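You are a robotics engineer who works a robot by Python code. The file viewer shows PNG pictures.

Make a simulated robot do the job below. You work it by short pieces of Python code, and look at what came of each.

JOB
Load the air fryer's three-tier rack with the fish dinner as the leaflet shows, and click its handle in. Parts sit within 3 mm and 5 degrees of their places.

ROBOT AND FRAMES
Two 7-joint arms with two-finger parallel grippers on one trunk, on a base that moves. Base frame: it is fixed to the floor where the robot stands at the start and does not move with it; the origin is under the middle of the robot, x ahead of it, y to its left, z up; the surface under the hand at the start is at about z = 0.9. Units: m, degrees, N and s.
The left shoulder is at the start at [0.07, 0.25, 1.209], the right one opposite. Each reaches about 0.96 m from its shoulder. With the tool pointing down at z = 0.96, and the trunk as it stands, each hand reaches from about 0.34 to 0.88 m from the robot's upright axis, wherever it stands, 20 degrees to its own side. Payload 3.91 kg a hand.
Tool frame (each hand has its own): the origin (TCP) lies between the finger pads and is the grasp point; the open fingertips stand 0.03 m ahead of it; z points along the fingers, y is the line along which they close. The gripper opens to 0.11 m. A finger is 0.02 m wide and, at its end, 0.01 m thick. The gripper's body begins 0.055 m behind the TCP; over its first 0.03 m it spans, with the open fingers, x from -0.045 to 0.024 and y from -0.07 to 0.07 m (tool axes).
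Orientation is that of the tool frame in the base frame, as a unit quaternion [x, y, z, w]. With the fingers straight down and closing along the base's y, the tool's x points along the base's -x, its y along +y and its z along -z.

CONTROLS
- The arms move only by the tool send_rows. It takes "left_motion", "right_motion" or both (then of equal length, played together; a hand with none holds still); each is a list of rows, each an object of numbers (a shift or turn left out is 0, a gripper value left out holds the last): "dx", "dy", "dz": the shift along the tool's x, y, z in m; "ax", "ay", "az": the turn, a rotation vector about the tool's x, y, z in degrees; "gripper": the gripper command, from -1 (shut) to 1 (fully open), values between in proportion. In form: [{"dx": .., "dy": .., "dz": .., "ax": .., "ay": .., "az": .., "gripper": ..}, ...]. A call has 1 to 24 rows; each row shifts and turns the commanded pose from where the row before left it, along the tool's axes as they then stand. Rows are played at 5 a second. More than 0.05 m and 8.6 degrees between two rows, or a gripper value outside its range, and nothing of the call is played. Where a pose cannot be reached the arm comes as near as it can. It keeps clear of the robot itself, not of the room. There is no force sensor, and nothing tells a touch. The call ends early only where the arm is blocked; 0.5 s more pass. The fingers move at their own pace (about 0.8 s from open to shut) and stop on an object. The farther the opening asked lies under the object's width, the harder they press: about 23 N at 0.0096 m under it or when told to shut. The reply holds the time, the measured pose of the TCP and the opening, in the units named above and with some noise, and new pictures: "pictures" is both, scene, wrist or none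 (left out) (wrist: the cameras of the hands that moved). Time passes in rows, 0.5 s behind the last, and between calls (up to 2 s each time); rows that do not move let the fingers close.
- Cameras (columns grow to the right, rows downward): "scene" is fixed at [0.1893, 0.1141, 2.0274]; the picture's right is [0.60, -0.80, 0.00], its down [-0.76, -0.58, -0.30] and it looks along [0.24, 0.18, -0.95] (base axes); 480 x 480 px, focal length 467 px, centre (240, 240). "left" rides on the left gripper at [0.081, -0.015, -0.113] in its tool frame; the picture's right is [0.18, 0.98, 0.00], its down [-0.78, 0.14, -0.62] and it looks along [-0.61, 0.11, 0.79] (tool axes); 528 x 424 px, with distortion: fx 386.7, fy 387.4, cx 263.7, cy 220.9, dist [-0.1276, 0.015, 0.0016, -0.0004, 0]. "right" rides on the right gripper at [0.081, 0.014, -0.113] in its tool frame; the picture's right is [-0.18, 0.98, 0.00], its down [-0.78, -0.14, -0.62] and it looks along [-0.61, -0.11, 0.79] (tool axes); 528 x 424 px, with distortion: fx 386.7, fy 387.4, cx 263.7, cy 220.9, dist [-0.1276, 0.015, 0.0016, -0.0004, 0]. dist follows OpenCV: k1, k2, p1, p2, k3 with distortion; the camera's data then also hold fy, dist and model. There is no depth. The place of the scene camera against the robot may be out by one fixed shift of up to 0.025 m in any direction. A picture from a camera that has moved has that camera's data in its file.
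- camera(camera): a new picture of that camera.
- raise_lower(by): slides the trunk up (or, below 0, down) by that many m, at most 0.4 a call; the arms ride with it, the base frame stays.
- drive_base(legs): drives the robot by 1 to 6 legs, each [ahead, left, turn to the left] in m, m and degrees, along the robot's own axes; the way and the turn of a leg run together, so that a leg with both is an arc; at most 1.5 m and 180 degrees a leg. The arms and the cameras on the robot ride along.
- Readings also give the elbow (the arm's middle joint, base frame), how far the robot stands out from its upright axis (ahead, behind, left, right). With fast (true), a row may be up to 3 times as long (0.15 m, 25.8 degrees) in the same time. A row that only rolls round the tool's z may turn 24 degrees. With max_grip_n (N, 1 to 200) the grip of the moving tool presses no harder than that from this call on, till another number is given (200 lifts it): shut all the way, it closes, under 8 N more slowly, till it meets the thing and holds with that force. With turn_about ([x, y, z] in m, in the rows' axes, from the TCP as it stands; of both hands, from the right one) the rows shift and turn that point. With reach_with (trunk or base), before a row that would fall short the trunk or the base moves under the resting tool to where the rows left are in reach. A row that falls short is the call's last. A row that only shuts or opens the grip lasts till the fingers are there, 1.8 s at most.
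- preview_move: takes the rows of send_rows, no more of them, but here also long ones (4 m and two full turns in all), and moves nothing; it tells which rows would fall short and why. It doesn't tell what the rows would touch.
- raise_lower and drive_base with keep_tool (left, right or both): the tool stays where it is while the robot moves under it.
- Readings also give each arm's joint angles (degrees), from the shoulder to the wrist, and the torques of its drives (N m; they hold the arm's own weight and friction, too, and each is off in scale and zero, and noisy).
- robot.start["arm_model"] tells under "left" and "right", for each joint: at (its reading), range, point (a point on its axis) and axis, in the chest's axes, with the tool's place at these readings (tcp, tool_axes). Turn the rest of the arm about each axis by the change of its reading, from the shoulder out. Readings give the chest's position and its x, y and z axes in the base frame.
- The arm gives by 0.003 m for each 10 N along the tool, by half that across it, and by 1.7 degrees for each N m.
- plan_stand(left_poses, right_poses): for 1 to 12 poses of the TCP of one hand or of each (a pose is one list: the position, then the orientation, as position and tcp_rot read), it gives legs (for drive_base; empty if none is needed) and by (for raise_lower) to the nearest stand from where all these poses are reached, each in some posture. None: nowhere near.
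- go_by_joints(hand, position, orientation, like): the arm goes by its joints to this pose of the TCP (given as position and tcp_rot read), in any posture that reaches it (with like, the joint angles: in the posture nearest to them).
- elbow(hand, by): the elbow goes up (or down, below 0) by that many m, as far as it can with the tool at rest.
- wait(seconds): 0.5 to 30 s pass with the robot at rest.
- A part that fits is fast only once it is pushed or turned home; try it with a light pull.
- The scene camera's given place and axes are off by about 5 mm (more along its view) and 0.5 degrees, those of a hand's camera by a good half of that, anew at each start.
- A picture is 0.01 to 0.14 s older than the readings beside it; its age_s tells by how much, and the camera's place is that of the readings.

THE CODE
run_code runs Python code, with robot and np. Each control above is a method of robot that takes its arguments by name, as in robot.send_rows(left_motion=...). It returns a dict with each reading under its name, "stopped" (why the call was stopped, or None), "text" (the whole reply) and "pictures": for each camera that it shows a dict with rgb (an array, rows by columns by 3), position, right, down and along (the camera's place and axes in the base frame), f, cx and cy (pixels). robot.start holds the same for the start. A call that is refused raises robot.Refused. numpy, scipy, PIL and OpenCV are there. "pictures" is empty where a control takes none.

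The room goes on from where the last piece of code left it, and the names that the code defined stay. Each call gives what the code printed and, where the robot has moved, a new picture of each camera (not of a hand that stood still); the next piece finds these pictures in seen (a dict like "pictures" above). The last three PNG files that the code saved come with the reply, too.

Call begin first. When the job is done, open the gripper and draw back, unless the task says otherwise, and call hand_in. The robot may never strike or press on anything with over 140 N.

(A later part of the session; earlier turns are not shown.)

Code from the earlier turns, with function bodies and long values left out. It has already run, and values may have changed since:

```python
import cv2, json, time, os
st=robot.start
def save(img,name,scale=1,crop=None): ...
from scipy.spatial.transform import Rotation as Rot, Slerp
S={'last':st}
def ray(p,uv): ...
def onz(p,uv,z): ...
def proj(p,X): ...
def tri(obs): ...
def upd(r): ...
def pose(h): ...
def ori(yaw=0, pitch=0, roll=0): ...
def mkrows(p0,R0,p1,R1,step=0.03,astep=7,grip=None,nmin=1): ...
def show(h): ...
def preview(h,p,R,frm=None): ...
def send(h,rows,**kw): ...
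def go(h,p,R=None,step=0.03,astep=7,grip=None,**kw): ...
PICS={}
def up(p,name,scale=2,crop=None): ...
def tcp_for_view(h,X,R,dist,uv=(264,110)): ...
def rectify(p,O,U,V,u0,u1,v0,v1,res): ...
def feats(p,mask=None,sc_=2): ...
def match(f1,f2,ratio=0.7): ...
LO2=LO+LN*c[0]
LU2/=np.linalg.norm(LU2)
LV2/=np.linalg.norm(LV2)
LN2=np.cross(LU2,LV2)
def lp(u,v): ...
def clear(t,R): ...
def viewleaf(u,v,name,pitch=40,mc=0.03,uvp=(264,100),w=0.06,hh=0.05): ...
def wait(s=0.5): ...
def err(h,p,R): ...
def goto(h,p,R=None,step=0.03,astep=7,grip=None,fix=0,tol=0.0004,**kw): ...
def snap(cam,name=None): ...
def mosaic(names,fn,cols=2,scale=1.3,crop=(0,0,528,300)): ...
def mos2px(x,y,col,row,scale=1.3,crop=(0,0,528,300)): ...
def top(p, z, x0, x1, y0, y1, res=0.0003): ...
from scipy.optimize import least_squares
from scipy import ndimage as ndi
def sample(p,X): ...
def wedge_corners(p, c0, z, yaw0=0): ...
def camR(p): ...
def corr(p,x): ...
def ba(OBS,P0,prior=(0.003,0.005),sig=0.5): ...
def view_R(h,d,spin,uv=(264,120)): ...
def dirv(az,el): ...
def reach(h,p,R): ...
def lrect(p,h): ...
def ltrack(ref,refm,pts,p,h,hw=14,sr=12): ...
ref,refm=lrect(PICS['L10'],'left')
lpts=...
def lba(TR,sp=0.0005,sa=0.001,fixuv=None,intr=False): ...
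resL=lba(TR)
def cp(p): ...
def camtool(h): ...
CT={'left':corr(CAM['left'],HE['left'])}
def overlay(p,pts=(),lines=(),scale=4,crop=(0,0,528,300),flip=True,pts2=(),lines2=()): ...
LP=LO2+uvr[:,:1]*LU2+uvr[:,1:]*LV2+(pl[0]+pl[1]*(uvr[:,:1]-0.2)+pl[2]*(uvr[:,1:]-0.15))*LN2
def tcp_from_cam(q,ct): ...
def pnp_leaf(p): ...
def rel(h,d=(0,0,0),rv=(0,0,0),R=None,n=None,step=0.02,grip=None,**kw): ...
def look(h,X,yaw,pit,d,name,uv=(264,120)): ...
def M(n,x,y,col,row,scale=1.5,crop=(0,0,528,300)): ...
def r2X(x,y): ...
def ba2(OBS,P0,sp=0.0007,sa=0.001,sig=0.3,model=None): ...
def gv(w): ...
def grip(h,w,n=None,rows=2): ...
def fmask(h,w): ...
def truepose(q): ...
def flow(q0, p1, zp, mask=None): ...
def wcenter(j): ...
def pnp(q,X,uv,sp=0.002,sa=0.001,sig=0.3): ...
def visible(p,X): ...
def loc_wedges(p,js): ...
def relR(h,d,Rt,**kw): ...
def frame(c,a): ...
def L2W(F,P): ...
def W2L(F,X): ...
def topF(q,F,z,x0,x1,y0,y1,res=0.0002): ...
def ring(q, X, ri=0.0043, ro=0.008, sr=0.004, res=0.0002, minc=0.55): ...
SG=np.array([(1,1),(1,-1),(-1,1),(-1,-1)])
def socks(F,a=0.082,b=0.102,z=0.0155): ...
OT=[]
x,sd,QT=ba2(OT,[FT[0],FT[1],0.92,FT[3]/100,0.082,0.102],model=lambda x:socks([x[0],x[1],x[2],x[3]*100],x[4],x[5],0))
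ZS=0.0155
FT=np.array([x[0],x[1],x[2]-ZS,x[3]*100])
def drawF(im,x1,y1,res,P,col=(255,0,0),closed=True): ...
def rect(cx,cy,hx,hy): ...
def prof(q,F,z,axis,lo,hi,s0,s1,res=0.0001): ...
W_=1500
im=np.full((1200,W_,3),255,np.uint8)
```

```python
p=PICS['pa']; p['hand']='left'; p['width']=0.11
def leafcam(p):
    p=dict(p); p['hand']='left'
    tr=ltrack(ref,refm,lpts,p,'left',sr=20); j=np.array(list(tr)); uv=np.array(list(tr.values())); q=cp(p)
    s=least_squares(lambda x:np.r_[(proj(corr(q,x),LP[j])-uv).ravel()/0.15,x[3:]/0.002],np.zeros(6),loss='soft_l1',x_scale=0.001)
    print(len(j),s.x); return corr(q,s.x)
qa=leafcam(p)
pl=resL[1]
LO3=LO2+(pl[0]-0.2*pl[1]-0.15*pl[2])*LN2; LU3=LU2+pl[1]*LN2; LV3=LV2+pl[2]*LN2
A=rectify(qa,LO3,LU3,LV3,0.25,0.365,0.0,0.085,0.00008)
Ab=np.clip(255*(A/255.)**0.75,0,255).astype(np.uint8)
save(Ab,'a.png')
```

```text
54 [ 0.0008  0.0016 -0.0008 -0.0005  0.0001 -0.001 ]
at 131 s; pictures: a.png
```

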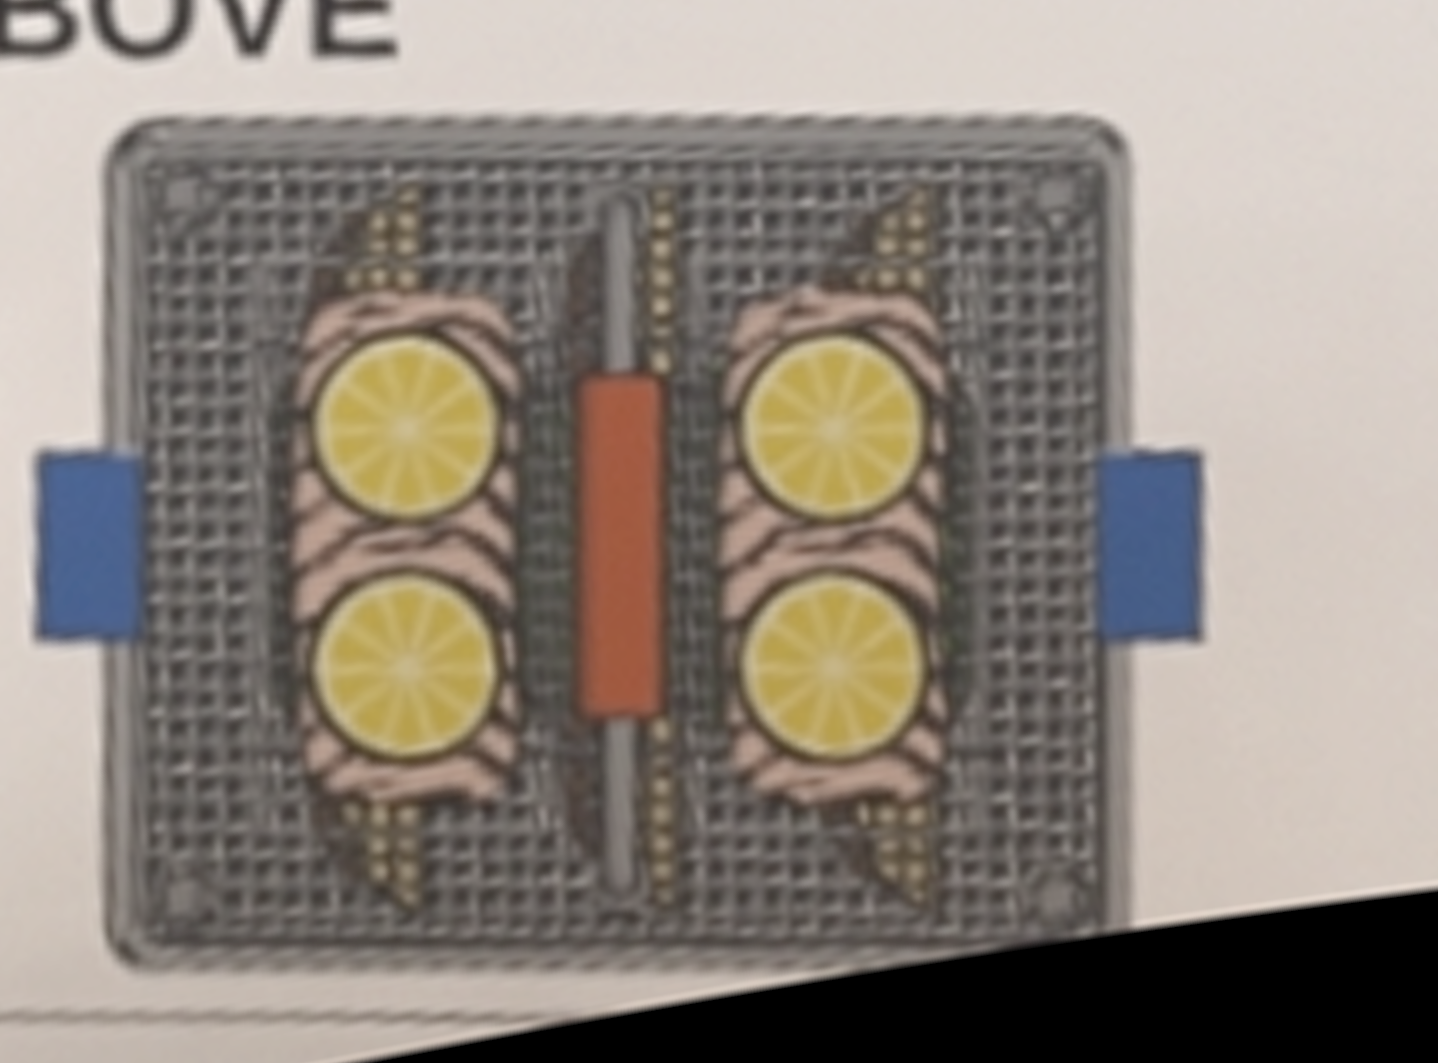

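```python
def toolcam(p):
    q=dict(CT[p['hand']]); q['rgb']=p['rgb']; return q
def inhand_wedge(p,zt=0.036):
    q=toolcam(p); res=0.0001
    us=np.linspace(0.017,0.033,17); vs=np.arange(-0.024,-0.010,res)
    P=np.stack(np.meshgrid(us,vs,indexing='ij')+(np.full((len(us),len(vs)),zt),),-1)
    im=sample(q,P); b=(im[...,0]-im[...,2])
    g=ndi.gaussian_filter1d(b,3,axis=1,order=1,mode='nearest'); v=vs[g.argmax(1)]
    f=np.polyfit(us,v,1)
    u2=np.arange(0.030,0.048,res); P=np.array([[[u,np.polyval(f,u)+dv,zt] for dv in (0.0006,0.001,0.0014)] for u in u2])
    im=sample(q,P); b=(im[...,0]-im[...,2]).mean(1); g=-ndi.gaussian_filter1d(b,3,order=1,mode='nearest'); ue=u2[g.argmax()]
    return np.array([ue,np.polyval(f,ue),zt]),np.degrees(np.arctan(f[0]))
for n in ('g6','g7','g9'): print(inhand_wedge(PICS[n]))
q=loc_wedges(PICS['g5'],[0,1]); print(q.get('n'),truepose(q)[0]); q=loc_wedges(PICS['g6'],[0,1]); print(q.get('n'),truepose(q)[0])
WE=inhand_wedge(PICS['g9'])[0]-[0.0388,0,0]; print(WE)
RW=ori(FT[3],0,-12)
def edge_target(bx,by,dz=0): return L2W(FT,[bx*0.046,by*0.06-0.015,-0.0007+dz])
tp=pose('left')[0]
goto('left',tp+[0,0,0.035],step=0.012)
t=edge_target(1,-1,0.04)-RW.apply(WE); print(t); print(reach('left',t,RW))
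goto('left',t,RW,step=0.015,astep=2); p=snap('left','h0'); show('left'); print(inhand_wedge(p))
```

```text
(array([ 0.041 , -0.0166,  0.036 ]), np.float64(-0.46341164084428704))
(array([ 0.041 , -0.0166,  0.036 ]), np.float64(-0.4493694487079582))
(array([ 0.0411, -0.0166,  0.036 ]), np.float64(-0.33703010985779247))
2 [0.4318 0.4914 0.9497]
2 [0.4316 0.4913 0.9519]
[ 0.0023 -0.0166  0.036 ]
[0.4924 0.2126 0.975 ]
True
left p [0.4945 0.2125 0.973 ] yaw,pitch,roll [  3.11   0.01 -12.29] w 0.0224 q [-56.3, 136.1, 39.1, 120.0, 106.5, -45.6, 61.3]
(array([ 0.041 , -0.0168,  0.036 ]), np.float64(-0.6459544586965698))
at 137 s; pictures: scene, left
```

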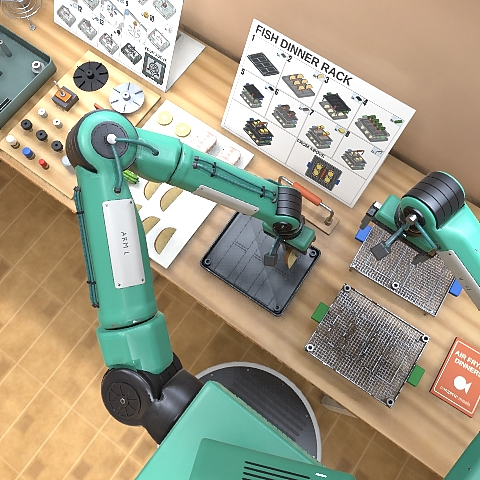

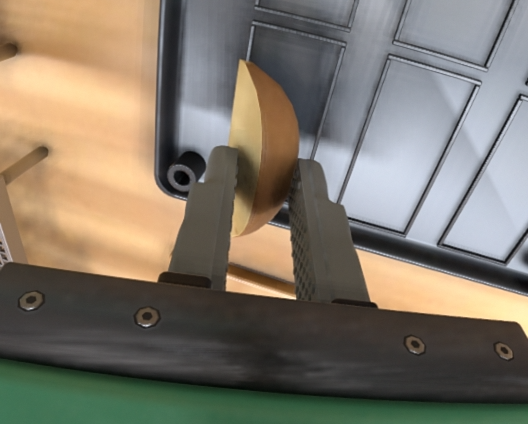

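```python
def segs_of(rects,z,L=0.014,m=0.004):
    out=[]
    for cx,cy,hx,hy in rects:
        for s_ in (-1,1):
            n=max(1,int((2*hx-2*m)//L)); 
            for t in (np.arange(n)+0.5)/n*(2*hx-2*m)-(hx-m): out.append((cx+t,cy+s_*hy,z,1))
            n=max(1,int((2*hy-2*m)//L))
            for t in (np.arange(n)+0.5)/n*(2*hy-2*m)-(hy-m): out.append((cx+s_*hx,cy+t,z,0))
    return np.array(out)
TBAYS=[(bx*0.046,by*0.06,0.043,0.02) for bx in (1,-1) for by in (-1,0,1)]
TSEG=segs_of(TBAYS,0.0)
def foodmask(p):
    im=p['rgb'].astype(int); m=((im.max(-1)-im[...,2])>14)
    return cv2.dilate(cv2.morphologyEx(m.astype(np.uint8),cv2.MORPH_OPEN,np.ones((3,3))),np.ones((7,7)))>0
def ridge_obs(q,F,SEG,ok,sr=0.003,L=0.012,minamp=8):
    obs=[]; res=0.0001
    s_=np.arange(-sr-0.003,sr+0.003,res); t=np.linspace(-L/2,L/2,13)
    for x_,y_,z_,ax in SEG:
        ax=int(ax)
        if ax==0 and abs(x_)<0.004: continue
        if ax==0 and abs(x_)>0.085: continue
        P=np.zeros((len(s_),len(t),3))+[x_,y_,z_]; P[...,ax]+=s_[:,None]; P[...,1-ax]+=t[None]
        Wp=L2W(F,P); uv=np.round(proj(q,Wp[::6,::3].reshape(-1,3))).astype(int)
        if (uv<0).any() or (uv[:,0]>527).any() or (uv[:,1]>423).any() or not ok[uv[:,1],uv[:,0]].all(): continue
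        v=sample(q,Wp).mean(-1).mean(1); v=v-ndi.median_filter(v,71,mode='nearest')
        e=ndi.gaussian_filter1d(np.abs(v),6); k=30+e[30:-30].argmax()
        if np.abs(v).max()<minamp or k in (30,len(e)-31): continue
        Q=np.array([x_,y_,z_]); Q[ax]+=s_[k]
        obs.append((proj(q,L2W(F,Q))[0],ax,(x_,y_)[ax],z_))
    # the double line in the middle
    return obs
def dbl_obs(q,F,ok,sr=0.003):
    obs=[];res=0.0001; s_=np.arange(-sr-0.007,sr+0.007,res); t=np.linspace(-0.005,0.005,13)
    for y_ in (-0.07,-0.06,-0.05,-0.01,0,0.01,0.05,0.06,0.07):
        P=np.zeros((len(s_),len(t),3))+[0,y_,0]; P[...,0]+=s_[:,None]; P[...,1]+=t[None]
        Wp=L2W(F,P); uv=np.round(proj(q,Wp[25:-25:6,::3].reshape(-1,3))).astype(int)
        if (uv<0).any() or (uv[:,0]>527).any() or (uv[:,1]>423).any() or not ok[uv[:,1],uv[:,0]].all(): continue
        v=sample(q,Wp).mean(-1).mean(1)
        if np.isnan(v).any(): continue
        v=np.maximum(ndi.median_filter(v,101,mode='nearest')-v,0); e=ndi.gaussian_filter1d(v,4)
        c=np.sqrt(e[40:-100]*e[100:-40]); k=c.argmax()
        if c.max()<5 or k in (0,len(c)-1): continue
        obs.append((proj(q,L2W(F,[s_[k+70],y_,0]))[0],0,0.0,0.0))
    return obs
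def fit_lines(q0,F,obs,pts,sp=0.001,sa=0.001):
    uv=np.array([o[0] for o in obs]).reshape(-1,2); ax=np.array([o[1] for o in obs],int); val=np.array([o[2] for o in obs]); zz=np.array([o[3] for o in obs])+F[2]
    def f(x):
        q=corr(q0,x); r=[]
        if len(obs): r.append((W2L(F,onz(q,uv,zz))[np.arange(len(ax)),ax]-val)/0.0003)
        for X,u in pts: r.append((proj(q,X)[0]-u)/0.2)
        return np.r_[np.concatenate(r) if r else [],x[:3]/sp,x[3:]/sa]
    s=least_squares(f,np.zeros(6),loss='cauchy',f_scale=1.5,x_scale=0.001)
    q=corr(q0,s.x); q['info']=f'lines {int((ax==0).sum())}x {int((ax==1).sum())}y rings {len(pts)} med {np.median(np.abs(s.fun[:-6])) if len(s.fun)>6 else -1:.2f} shift {(s.x[:3]*1000).round(1)}'
    return q
def loc_tray(p,F=None):
    F=FT if F is None else F
    q0=cp(p); q=q0; ok=(fmask(p['hand'],p['width'])>0)&~foodmask(p)
    for it in range(2):
        obs=ridge_obs(q,F,TSEG,ok)+dbl_obs(q,F,ok); pts=[]
        for X in socks(F):
            if visible(p,X)[0]:
                r=ring(q,X,minc=0.7)
                if r is not None: pts.append((X,proj(q,r[0])[0]))
        q=fit_lines(q0,F,obs,pts)
    return q
def traylines(q,F=None):
    F=FT if F is None else F
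    return [proj(q,L2W(F,np.c_[np.vstack([np.linspace(r[i],r[(i+1)%4],8) for i in range(4)]),np.zeros(32)])) for r in [rect(*b) for b in TBAYS]]
q=loc_tray(p); print(q['info']); tp,tR=truepose(q); print(W2L(FT,tp+tR.apply(WE)))
save(overlay(p,proj(q,socks(FT)),traylines(q),2.5),'a.png')
```

```text
lines 4x 16y rings 0 med 0.34 shift [0.3 0.4 1.2]
[ 0.0497 -0.075   0.0373]
at 137 s; pictures: a.png
```

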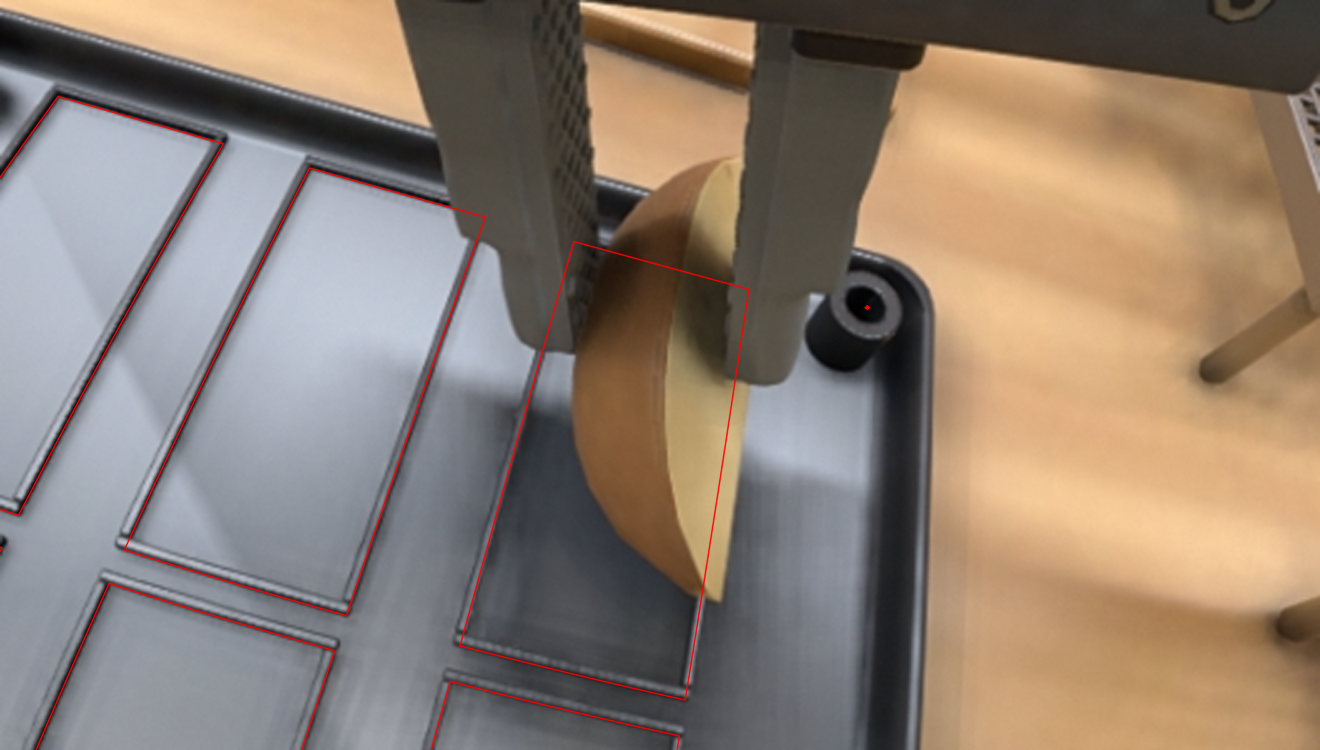

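```python
def loc_tray(p,F=None):
    F=FT if F is None else F
    q0=cp(p); q=q0; ok=(fmask(p['hand'],p['width'])>0)&~foodmask(p)
    for it in range(2):
        obs=ridge_obs(q,F,TSEG,ok)+dbl_obs(q,F,ok); pts=[]
        for X in socks(F):
            u=proj(q,X)[0]
            if 0<u[0]<528 and 0<u[1]<310:
                r=ring(q,X,minc=0.8)
                if r is not None: pts.append((X,proj(q,r[0])[0]))
        q=fit_lines(q0,F,obs,pts)
    return q
def wedge_state(p):
    q=loc_tray(p); tp,tR=truepose(q); e=W2L(FT,tp+tR.apply(WE))
    ax=tR.apply([-1,0,0]); yaw=np.degrees(np.arctan2(ax[1],ax[0]))-FT[3]
    print(q['info'],'edge',(e*1000).round(1),'yaw',round(yaw,2),'w',p['width'],'tq',S['last']['left_joint torques'])
    return q,tp+tR.apply(WE)
q,E=wedge_state(p)
for dz in (0.012,0.005):
    rel('left',edge_target(1,-1,dz)-E,step=0.01); wait(); p=snap('left'); q,E=wedge_state(p)
save(overlay(p,proj(q,socks(FT)),traylines(q),2.5),'a.png')
```

```text
lines 4x 16y rings 1 med 0.35 shift [0.1 0.4 0.8] edge [ 49.5 -75.2  37.7] yaw -0.01 w 0.0224 tq [17.18, 2.71, 7.58, -0.74, 0.02, 0.03, 0.01]
lines 6x 14y rings 1 med 0.28 shift [-0.9  0.5  1. ] edge [ 45.1 -75.7  12.1] yaw 0.07 w 0.0224 tq [17.6, 2.25, 7.45, -0.31, 0.02, 0.01, 0.03]
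lines 5x 11y rings 1 med 0.38 shift [-0.1 -0.5  1. ] edge [ 45.8 -74.6   4.3] yaw 0.01 w 0.0224 tq [17.49, 2.84, 7.54, -0.45, 0.02, 0.03, 0.04]
at 140 s; pictures: scene, left, a.png
```

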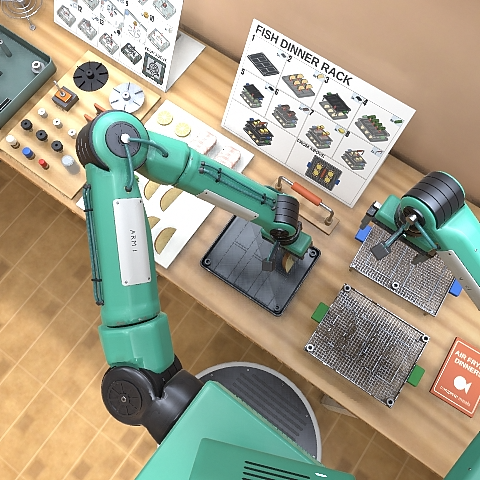

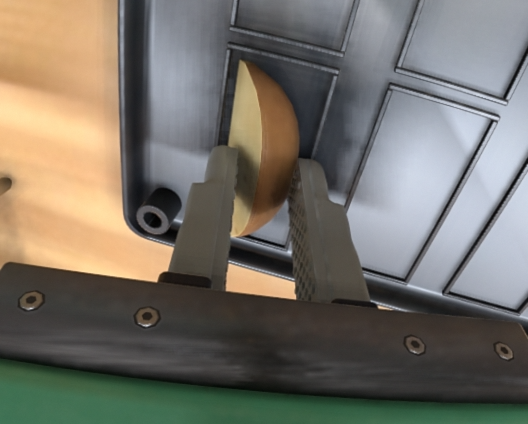

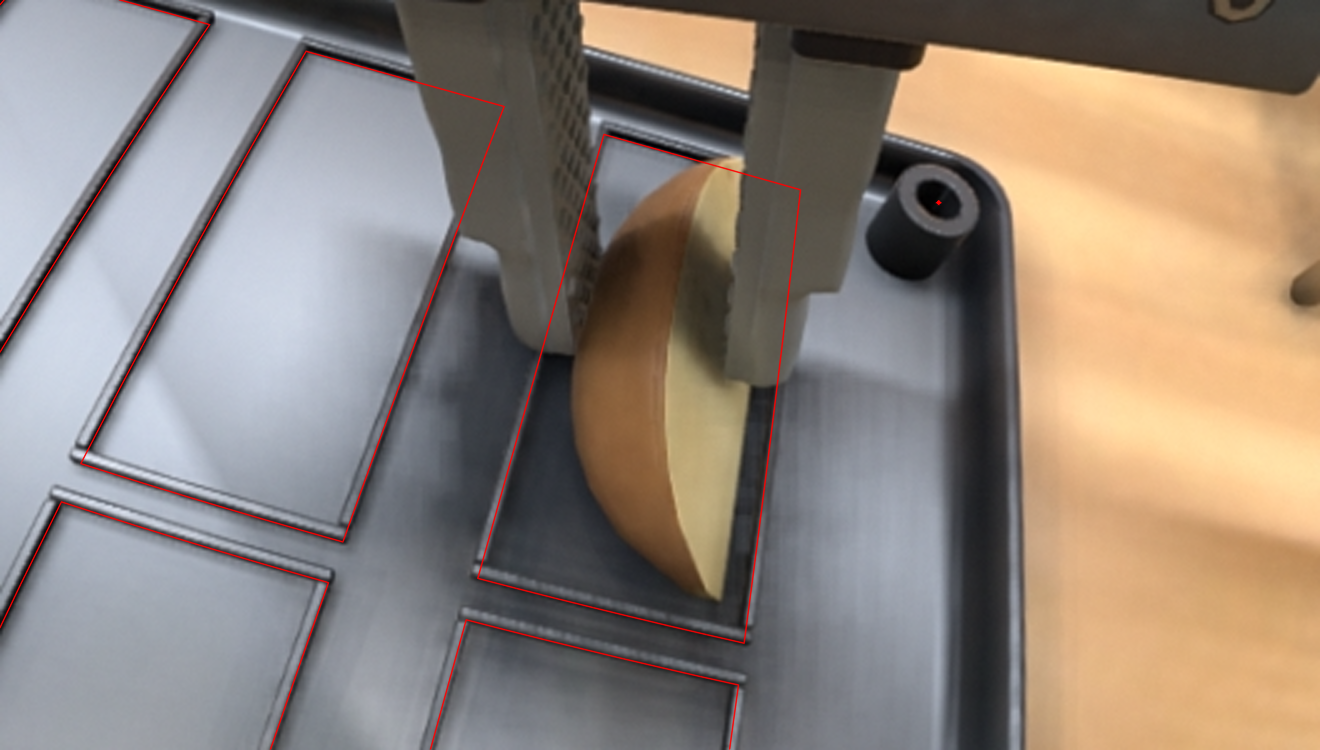

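```python
for dz in (0.002,0.0012,0.001):
    rel('left',(0,0,-dz)); wait(); p=snap('left'); q,E=wedge_state(p); print(inhand_wedge(p))
up(p,'a.png',4,(120,20,400,280))
```

```text
lines 5x 11y rings 1 med 0.39 shift [0.6 0.7 0.2] edge [ 46.  -74.5   3.7] yaw 0.06 w 0.0221 tq [16.64, 2.92, 6.5, 0.17, 0.11, -0.02, 0.07]
(array([ 0.0409, -0.0167,  0.036 ]), np.float64(-0.26681665231537194))
lines 5x 11y rings 1 med 0.36 shift [1.3 1.1 0.2] edge [ 45.9 -74.5   3.8] yaw 0.05 w 0.022 tq [15.35, 1.93, 5.11, -0.56, -0.19, -0.38, 0.04]
(array([ 0.0409, -0.0167,  0.036 ]), np.float64(-0.36511522124955925))
lines 5x 11y rings 1 med 0.20 shift [-0.1  0.5  3.1] edge [ 46.2 -73.7   1.9] yaw -0.0 w 0.022 tq [15.26, 2.54, 4.25, -0.55, -0.34, -0.37, 0.07]
(array([ 0.0409, -0.0167,  0.036 ]), np.float64(-0.43532720258719376))
at 143 s; pictures: scene, a.png
```

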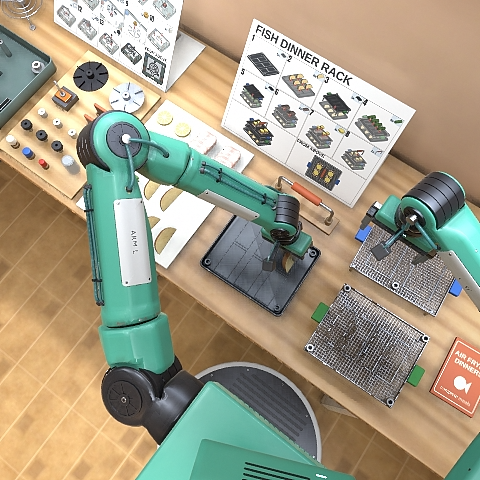

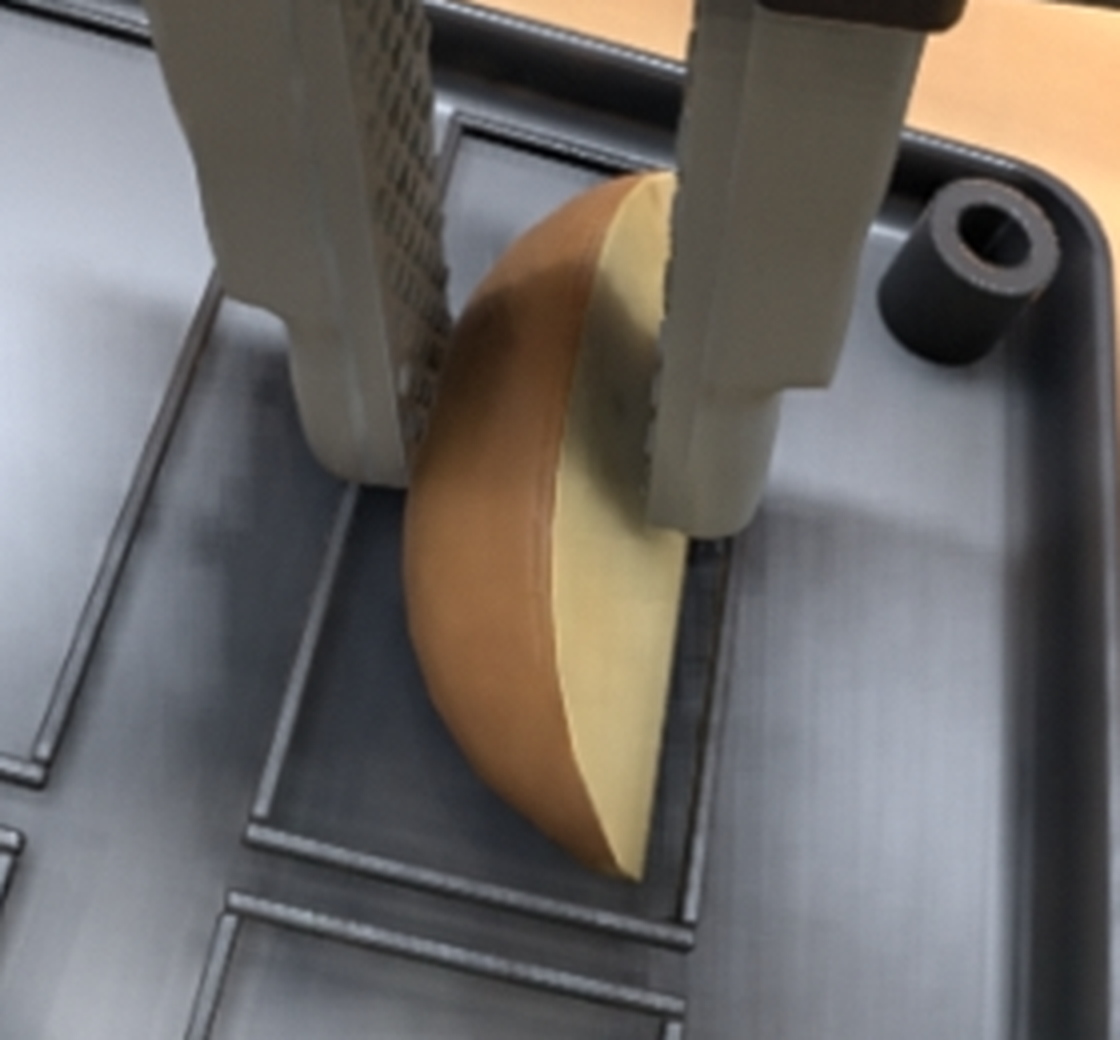

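```python
ALL=[]
_snap=snap
def snap(cam,name=None):
    p=_snap(cam,name); p['tq']=S['last'].get(cam+'_joint torques'); ALL.append(p); return p
AM=st['arm_model']
def fk(h,q):
    m=AM[h]; R=Rot.identity(); t=np.zeros(3); axs=[];pts=[]
    for i in range(7):
        a=np.array(m['axis'][i]);pt=np.array(m['point'][i])
        aw=R.apply(a);pw=R.apply(pt)+t; axs.append(aw);pts.append(pw)
        Ri=Rot.from_rotvec(aw/np.linalg.norm(aw)*np.radians(q[i]-m['at'][i])); R=Ri*R; t=Ri.apply(t-pw)+pw
    tcp=R.apply(m['tcp'])+t
    J=np.array([np.r_[np.cross(a,tcp-p_),a] for a,p_ in zip(axs,pts)]).T
    return tcp,J
def wrench(h,dtq,q=None):
    tcp,J=fk(h,q or S['last'][h+'_joint angles'])
    Wt=1/np.array([0.5,0.5,0.4,0.4,0.08,0.08,0.04])
    return -np.linalg.lstsq(J.T*Wt[:,None],np.array(dtq)*Wt,rcond=None)[0]
print(wrench('left',np.array([15.3, 2.3, 4.6, -0.55, -0.27, -0.37, 0.06])-[17.55, 2.55, 7.5, -0.4, 0.02, 0.02, 0.03]))
print(fk('left',S['last']['left_joint angles'])[1][:3].T)
show('left'); print(truepose(cp(p))[0],truepose(q)[0])
im=topF(cp(p),FT,0,-0.015,0.11,-0.125,0.03,0.00012).copy()
for b in TBAYS: drawF(im,0.11,0.03,0.00012,rect(*b))
save(im,'a.png')
```

```text
[ 0.5937 -2.4048  6.5059  0.1139  0.3361 -0.0996]
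[[ 0.2678 -0.0009  0.419 ]
 [-0.0319 -0.2259 -0.0192]
 [ 0.1667 -0.3277  0.3054]
 [-0.476  -0.1828 -0.0409]
 [-0.1102 -0.0621  0.011 ]
 [ 0.0944 -0.1611  0.0351]
 [-0.     -0.      0.    ]]
left p [0.4916 0.2131 0.9396] yaw,pitch,roll [  3.23   0.   -12.06] w 0.022 q [-59.8, 137.6, 37.1, 119.4, 102.7, -41.9, 63.2]
[0.4903 0.2138 0.9398] [0.4925 0.2138 0.9377]
at 143 s; pictures: a.png
```

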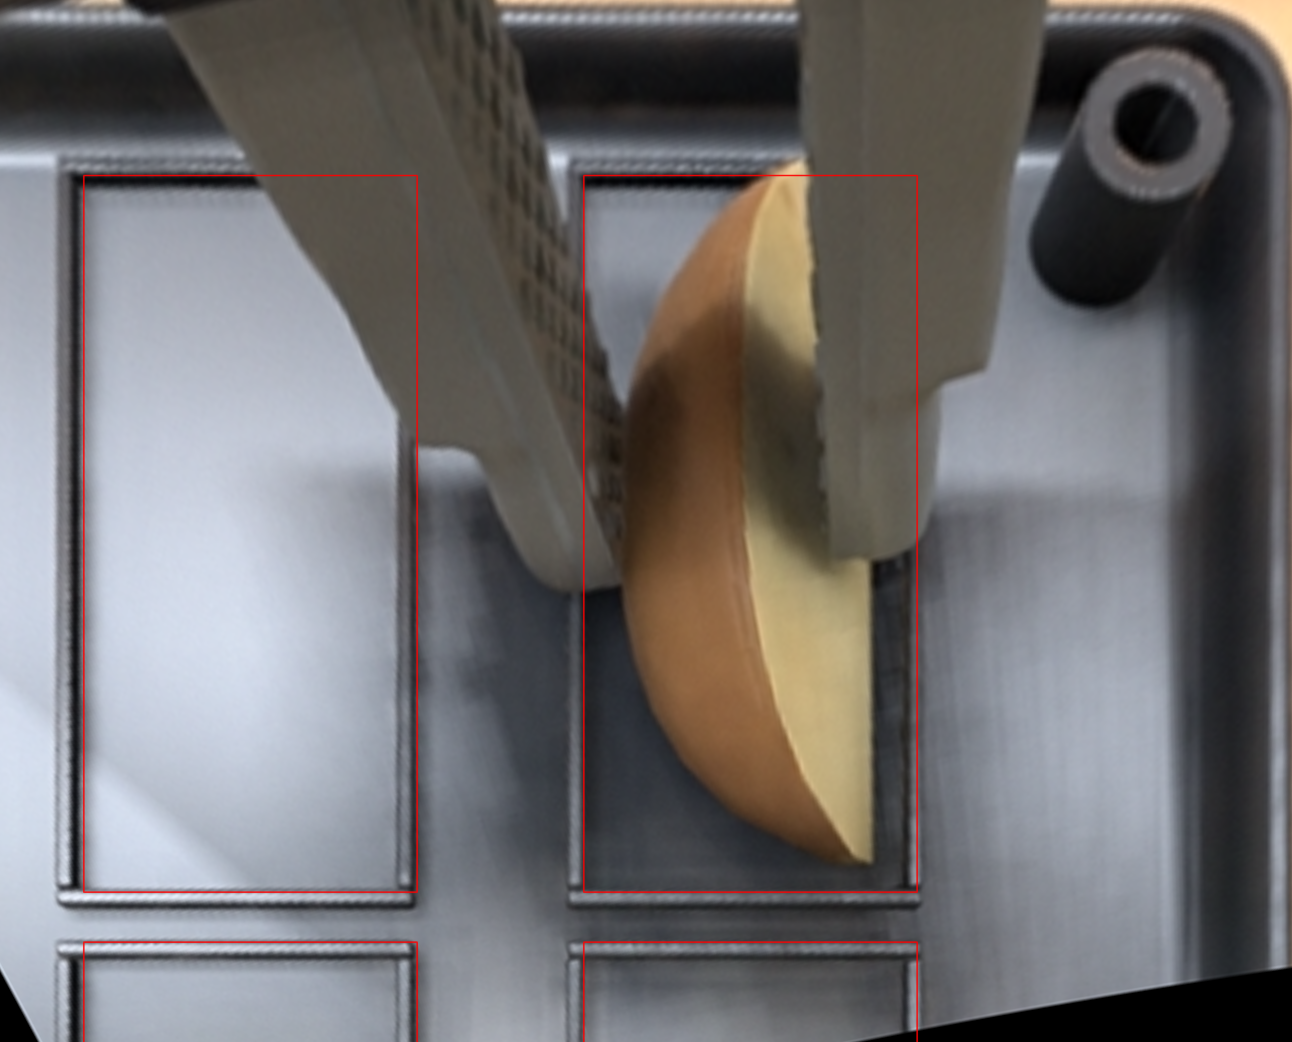

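```python
rel('left',(0,0,0.003)); wait(); print(S['last']['left_joint torques'])
p=snap('left','h1')
rel('left',(0,0,0.001),grip=gv(0.034),n=3); wait(); p=snap('left','h2'); show('left')
rel('left',(0,0,0.012),grip=gv(0.04),n=2); 
goto('left',L2W(FT,[0.046,-0.05,0.075]),ori(FT[3],-10),grip=gv(0.09)); p=snap('left','h3')
mosaic(['h1','h2'],'a.png',2,2.5,(120,20,400,280))
q=loc_tray(p); print(q['info'])
im=topF(q,FT,0,-0.1,0.11,-0.125,0.05,0.00018).copy()
for b in TBAYS: drawF(im,0.11,0.05,0.00018,rect(*b)); drawF(im,0.11,0.05,0.00018,rect(b[0],b[1],0.0388,0.0152),(0,255,0))
save(im,'b.png')
```

```text
[17.29, 2.56, 7.39, -0.46, 0.01, 0.02, 0.05]
left p [0.4911 0.2141 0.9414] yaw,pitch,roll [  3.1   -0.1  -12.06] w 0.034 q [-59.4, 137.4, 37.2, 119.6, 103.2, -42.2, 62.9]
lines 8x 19y rings 2 med 0.44 shift [0.4 0.5 1.1]
at 148 s; pictures: scene, left, a.png, b.png
```

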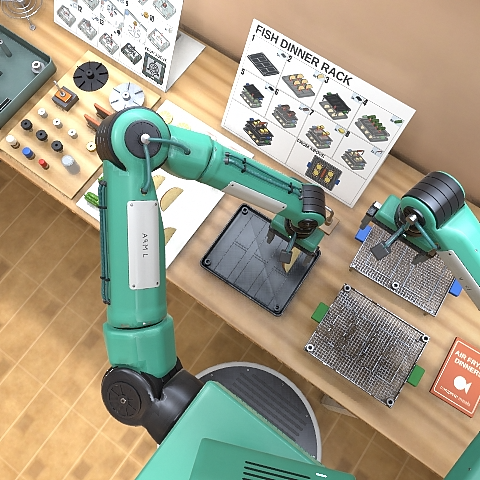

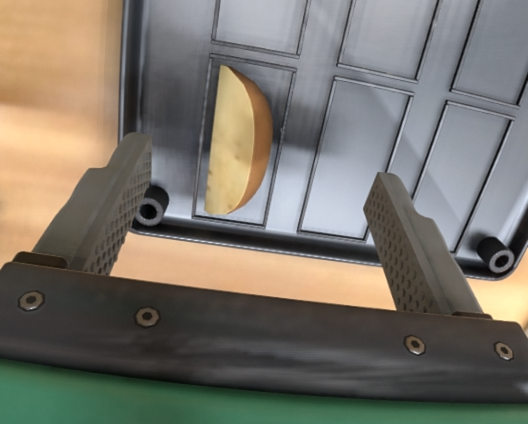

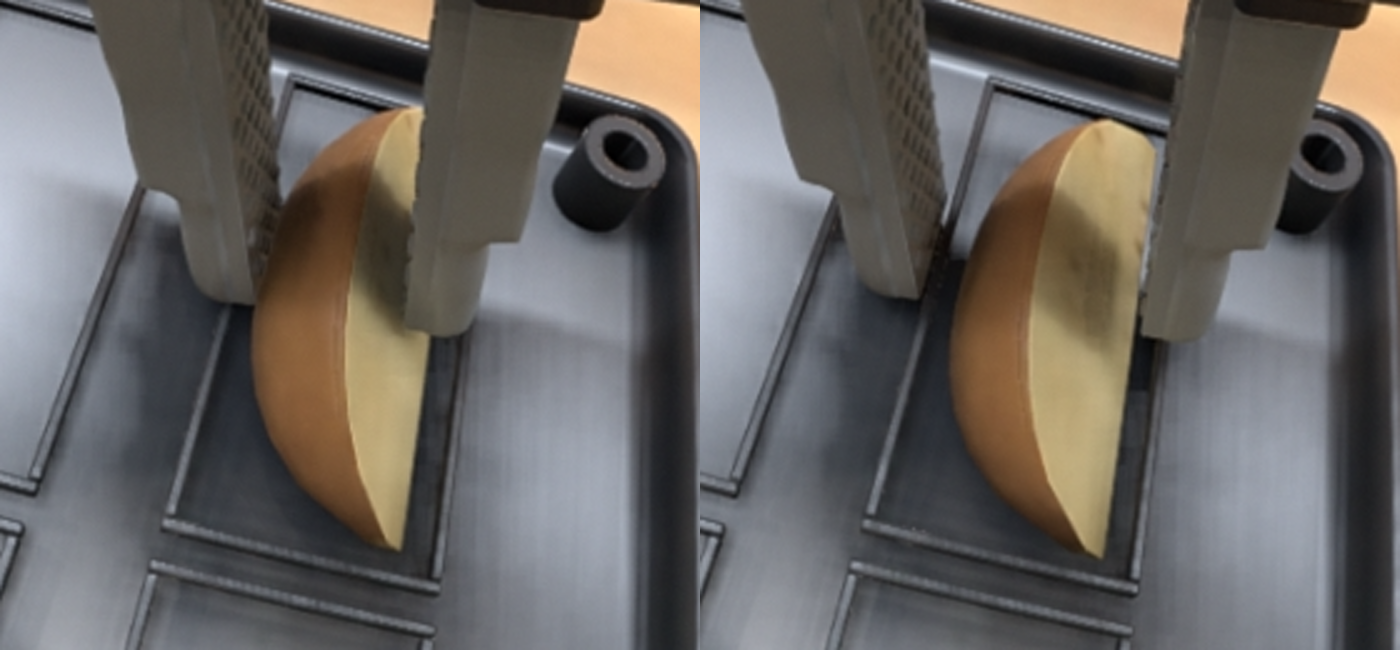

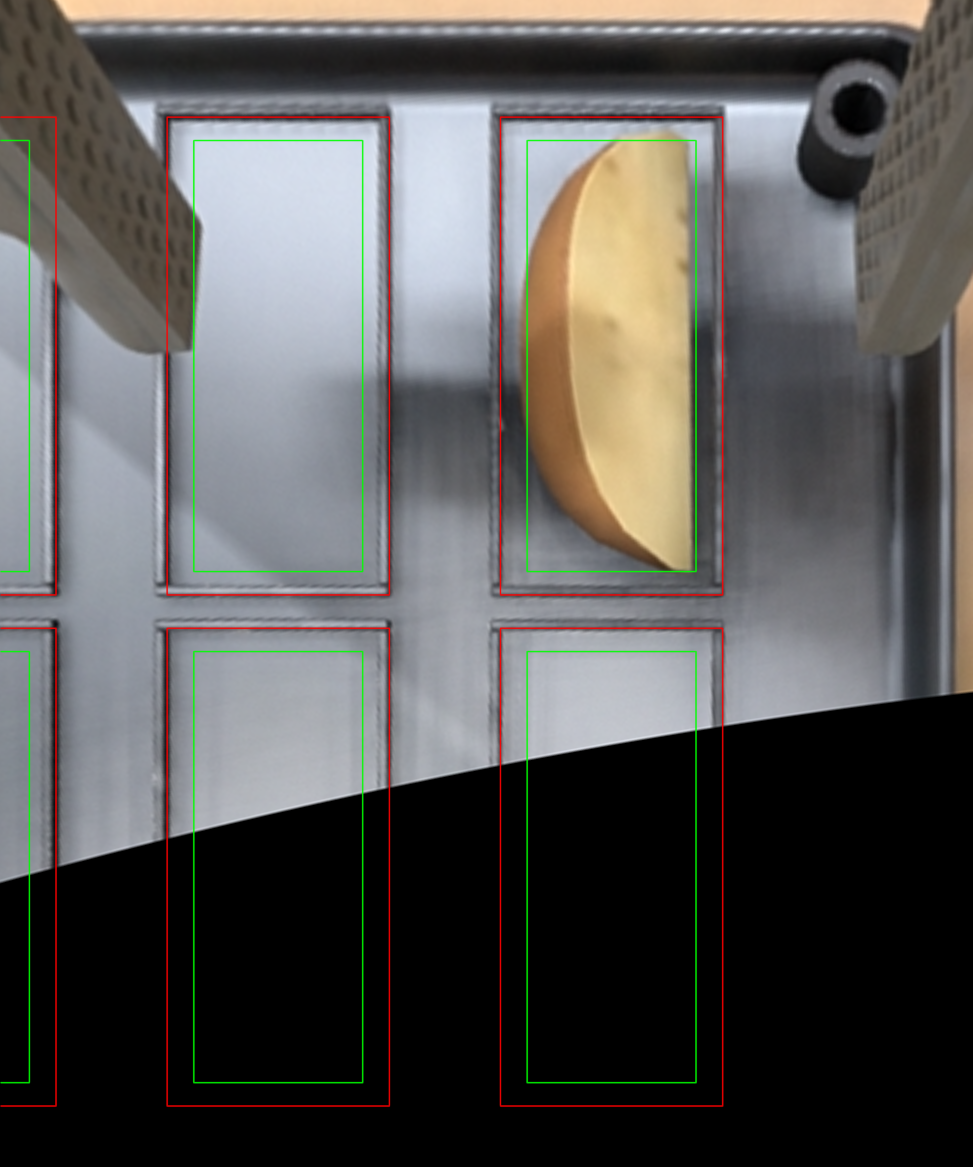

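```python
def ridge_obs(q,F,SEG,ok,sr=0.003,L=0.012,minamp=8,skip=True):
    obs=[]; res=0.0001
    s_=np.arange(-sr-0.003,sr+0.003,res); t=np.linspace(-L/2,L/2,13)
    for x_,y_,z_,ax in SEG:
        ax=int(ax)
        if skip and ax==0 and (abs(x_)<0.004 or abs(x_)>0.085): continue
        P=np.zeros((len(s_),len(t),3))+[x_,y_,z_]; P[...,ax]+=s_[:,None]; P[...,1-ax]+=t[None]
        Wp=L2W(F,P); uv=np.round(proj(q,Wp[::6,::3].reshape(-1,3))).astype(int)
        if (uv<0).any() or (uv[:,0]>527).any() or (uv[:,1]>423).any() or not ok[uv[:,1],uv[:,0]].all(): continue
        v=sample(q,Wp).mean(-1).mean(1); v=v-ndi.median_filter(v,81,mode='nearest')
        if np.isnan(v).any() or np.abs(v).max()<minamp: continue
        e=ndi.gaussian_filter1d(np.clip(np.abs(v)/np.abs(v).max(),0.1,0.3),9); k=30+e[30:-30].argmax()
        if k in (30,len(e)-31): continue
        Q=np.array([x_,y_,z_]); Q[ax]+=s_[k]
        obs.append((proj(q,L2W(F,Q))[0],ax,(x_,y_)[ax],z_))
    return obs
TSEG=segs_of(TBAYS,0.001)
def loc_tray(p,F=None):
    F=FT if F is None else F
    q0=cp(p); q=q0; ok=(fmask(p['hand'],p['width'])>0)&~foodmask(p)
    for it in range(2):
        obs=ridge_obs(q,F,TSEG,ok)+dbl_obs(q,F,ok); pts=[]
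        for X in socks(F):
            u=proj(q,X)[0]
            if 0<u[0]<528 and 0<u[1]<310:
                r=ring(q,X,minc=0.8)
                if r is not None: pts.append((X,proj(q,r[0])[0]))
        q=fit_lines(q0,F,obs,pts,sp=0.0008)
    return q
ims=[]
for n in ('h1','h3'):
    q=loc_tray(PICS[n]); print(q['info'],truepose(q)[0],PICS[n]['tcp'][0])
    im=topF(q,FT,0.001,-0.02,0.11,-0.11,0.03,0.00018).copy()
    for b in TBAYS: drawF(im,0.11,0.03,0.00018,rect(*b))
    ims.append(im)
save(np.hstack(ims),'a.png')
ims=[top(cp(PICS[n] if n!='s' else dict(st['pictures']['left'],hand='left')),0.922,0.28,0.68,0.52,0.76,0.0005)[:800,:480] for n in ('s','c0','c4')]
save(np.hstack(ims),'b.png')
```

```text
lines 5x 11y rings 1 med 0.59 shift [ 1.3  1.2 -0.2] [0.4921 0.2146 0.9407] [0.4904 0.2149 0.9406]
lines 8x 19y rings 2 med 0.61 shift [0.1 0.8 0. ] [0.4901 0.2148 0.9775] [0.4896 0.2143 0.9789]
at 148 s; pictures: a.png, b.png
```

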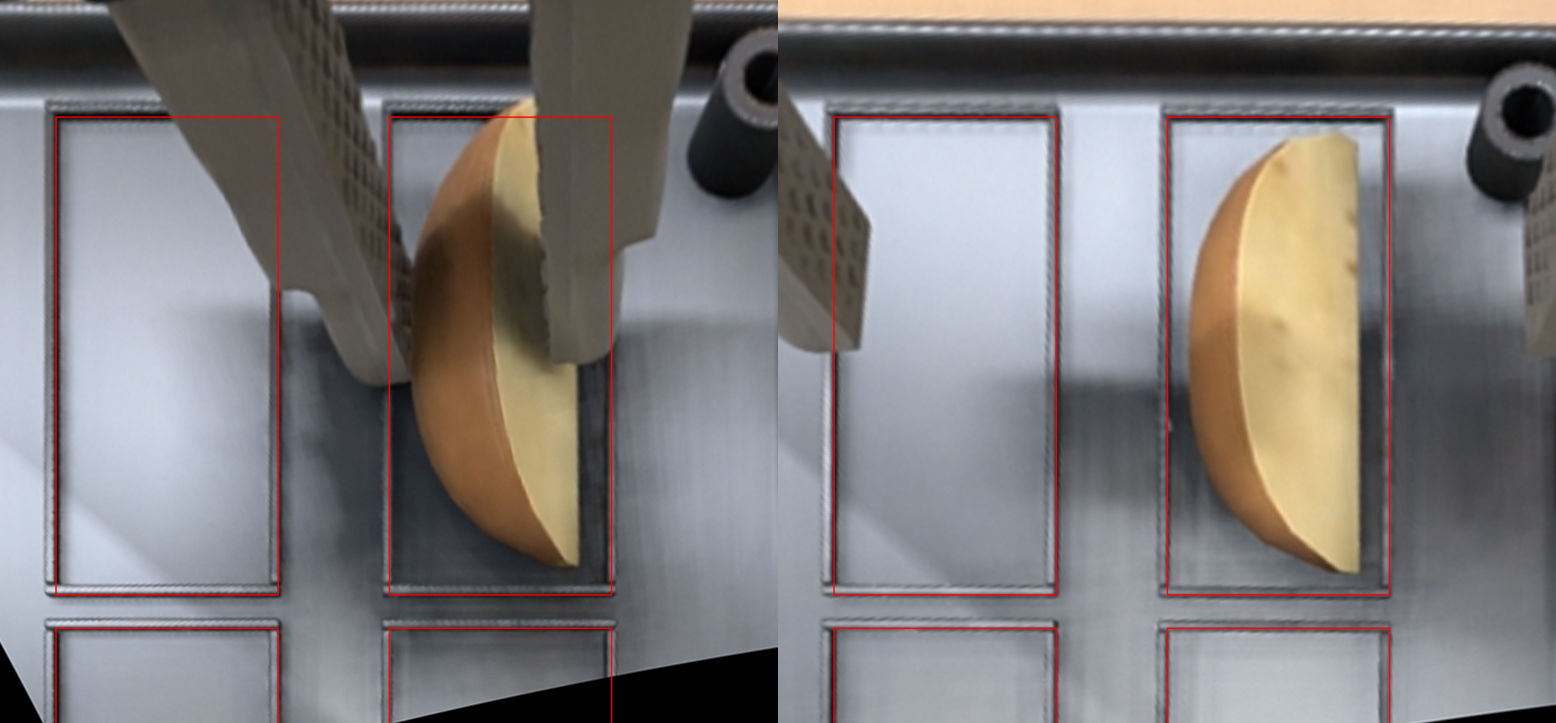

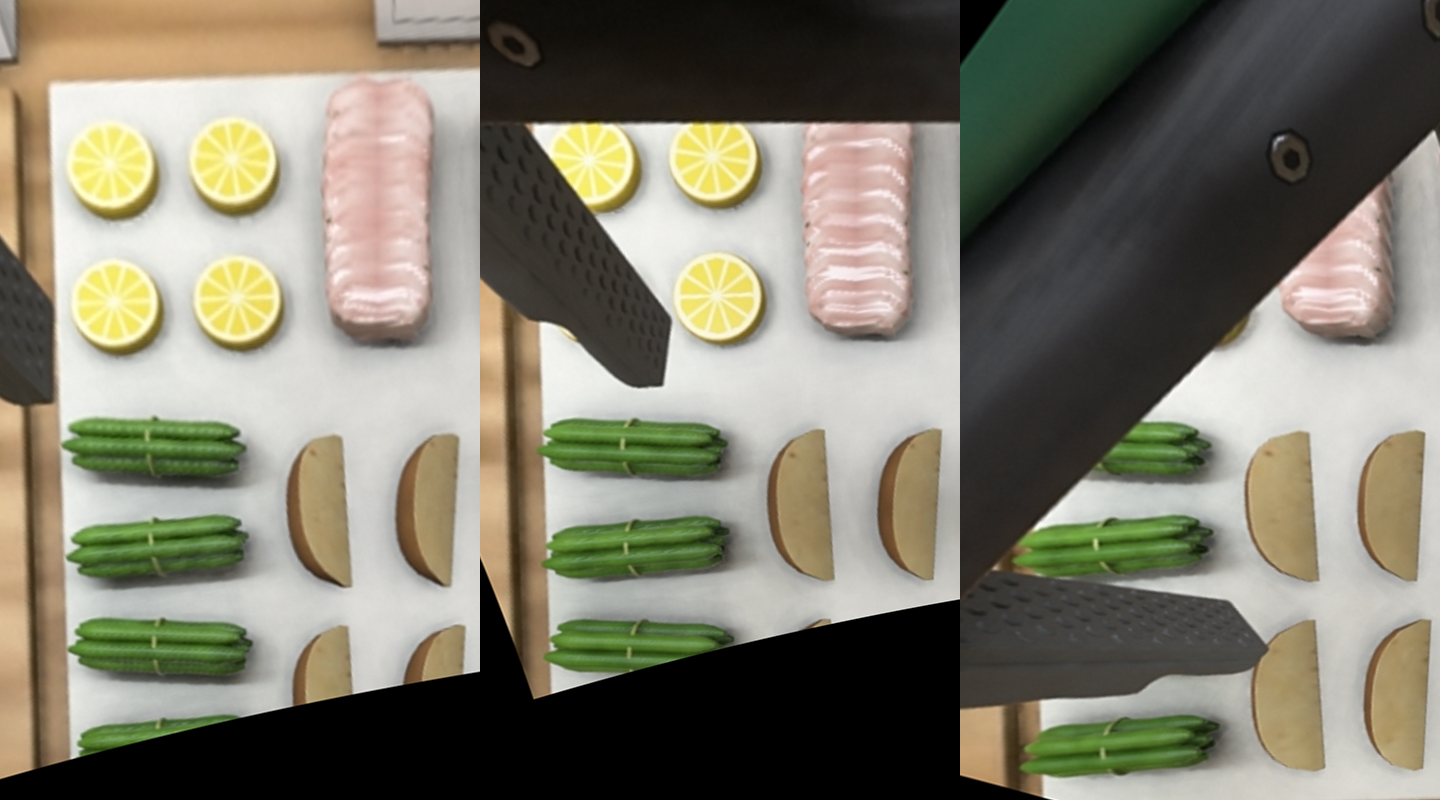

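```python
WLEFT=[0,1,3,4,5]
def pick_wedge(j):
    c_,a=wcenter(j); R=ori(a,0)
    tp=pose('left')[0]
    if tp[2]<0.985: goto('left',[tp[0],tp[1],0.99])
    goto('left',[c_[0],c_[1],0.99],R,grip=gv(0.040),step=0.03)
    p=snap('left'); q=loc_wedges(p,WLEFT); tp,tR=truepose(q); print('above',q.get('n'),q.get('rms'),((tp-c_)*1000).round(1))
    assert q.get('n',0)>=2
    relR('left',np.array([c_[0],c_[1],0.967])-tp,R); wait()
    for z,tol in ((0.946,0.004),(0.9408,0.0025)):
        p=snap('left'); q=loc_wedges(p,WLEFT); tp,tR=truepose(q); print('  at',q.get('n'),((tp-[c_[0],c_[1],0.9403])*1000).round(1))
        assert np.abs(tp-c_)[:2].max()<0.004
        rel('left',np.array([c_[0],c_[1],z])-tp,step=0.01); wait()
    p=snap('left'); q=loc_wedges(p,WLEFT); tp,tR=truepose(q); print('  low',q.get('n'),((tp-[c_[0],c_[1],0.9403])*1000).round(1))
    if tp[2]>0.9416: rel('left',(0,0,0.9405-tp[2])); wait()
    w=grip('left',0,8,3); 
    rel('left',(0,0,0.018),n=9); wait(); p=snap('left'); print('closed',w,'lifted',p['width'],inhand_wedge(p))
    assert 0.018<p['width']<0.0245
    WLEFT.remove(j)
    return p
def place_wedge(bx,by,p):
    global WE
    zt=0.036+(0.0224-p['width'])*1.05
    WE=inhand_wedge(p,zt)[0]-[0.0388,0,0]
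    assert abs(WE[0])<0.005 and abs(WE[1]+0.0166)<0.003,WE
    w0=p['width']
    tp=pose('left')[0]; goto('left',[tp[0],tp[1],1.0],step=0.012)
    tg=lambda dz: L2W(FT,[bx*0.046,by*0.06-0.0144,dz])
    t=tg(0.055)-RW.apply(WE); assert reach('left',t,RW)
    goto('left',t,RW,step=0.015,astep=2); p=snap('left'); q,E=wedge_state(p); assert abs(p['width']-w0)<0.001
    relR('left',tg(0.028)-E,RW,step=0.01); wait(); p=snap('left'); q,E=wedge_state(p)
    zr=max(0.0015,0.004-(zt-0.036))
    for dz in (0.009,zr):
        rel('left',tg(dz)-E,step=0.008); wait(); p=snap('left'); q,E=wedge_state(p)
    for k in range(2):
        d=tg(zr)-E
        if np.abs(d[:2]).max()<0.0009 and d[2]>-0.0012: break
        rel('left',d); wait(); p=snap('left'); q,E=wedge_state(p)
    rel('left',(0,0,0.001),grip=gv(0.034),n=3); wait(); p2=snap('left')
    rel('left',(0,0,0.025),n=3)
    goto('left',L2W(FT,[bx*0.046,by*0.06+0.0,0.085]),ori(FT[3],-10),grip=gv(0.09)); p=snap('left')
    q=loc_tray(p); print(q['info'])
    x1=bx*0.046+0.06;y1=by*0.06+0.045
    im=topF(q,FT,0.0005,x1-0.12,x1,y1-0.09,y1,0.00015).copy()
    for b in TBAYS: drawF(im,x1,y1,0.00015,rect(b[0],b[1],0.0388,0.0152),(0,255,0))
    return im
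p=pick_wedge(5); im=place_wedge(-1,-1,p); save(im,'a.png')
```

```text
above 2 0.04245881882748519 [-2.1  3.9 76.9]
  at 2 [ 0.7 -1.  27.7]
  at 2 [ 1.8 -0.1  4.3]
  low 2 [ 1.2 -0.5  0.1]
closed 0.0266 lifted 0.0214 (array([ 0.0399, -0.0164,  0.036 ]), np.float64(-0.1966023933786165))
lines 3x 19y rings 0 med 0.39 shift [-0.2 -0.6  0.7] edge [-45.6 -72.4  54.7] yaw 0.15 w 0.0214 tq [13.73, 3.39, 6.71, -0.04, -0.04, 0.0, 0.04]
lines 3x 15y rings 1 med 0.24 shift [-0.4  1.6 -0.2] edge [-47.  -76.4  28. ] yaw 0.18 w 0.0214 tq [14.5, 3.02, 6.78, 0.36, -0.03, 0.05, 0.05]
lines 1x 11y rings 0 med 0.17 shift [0.4 0.  0.2] edge [-46.2 -73.5   9.9] yaw 0.29 w 0.0214 tq [15.09, 3.02, 6.59, 0.35, -0.02, 0.04, 0.05]
lines 0x 10y rings 0 med 0.05 shift [-0.   0.1 -0.1] edge [-45.8 -73.7   3. ] yaw 0.16 w 0.0214 tq [15.01, 2.91, 6.32, 0.46, -0.08, 0.0, 0.04]
lines 2x 18y rings 1 med 0.36 shift [ 0.7  0.4 -0.6]
at 178 s; pictures: scene, left, a.png
```

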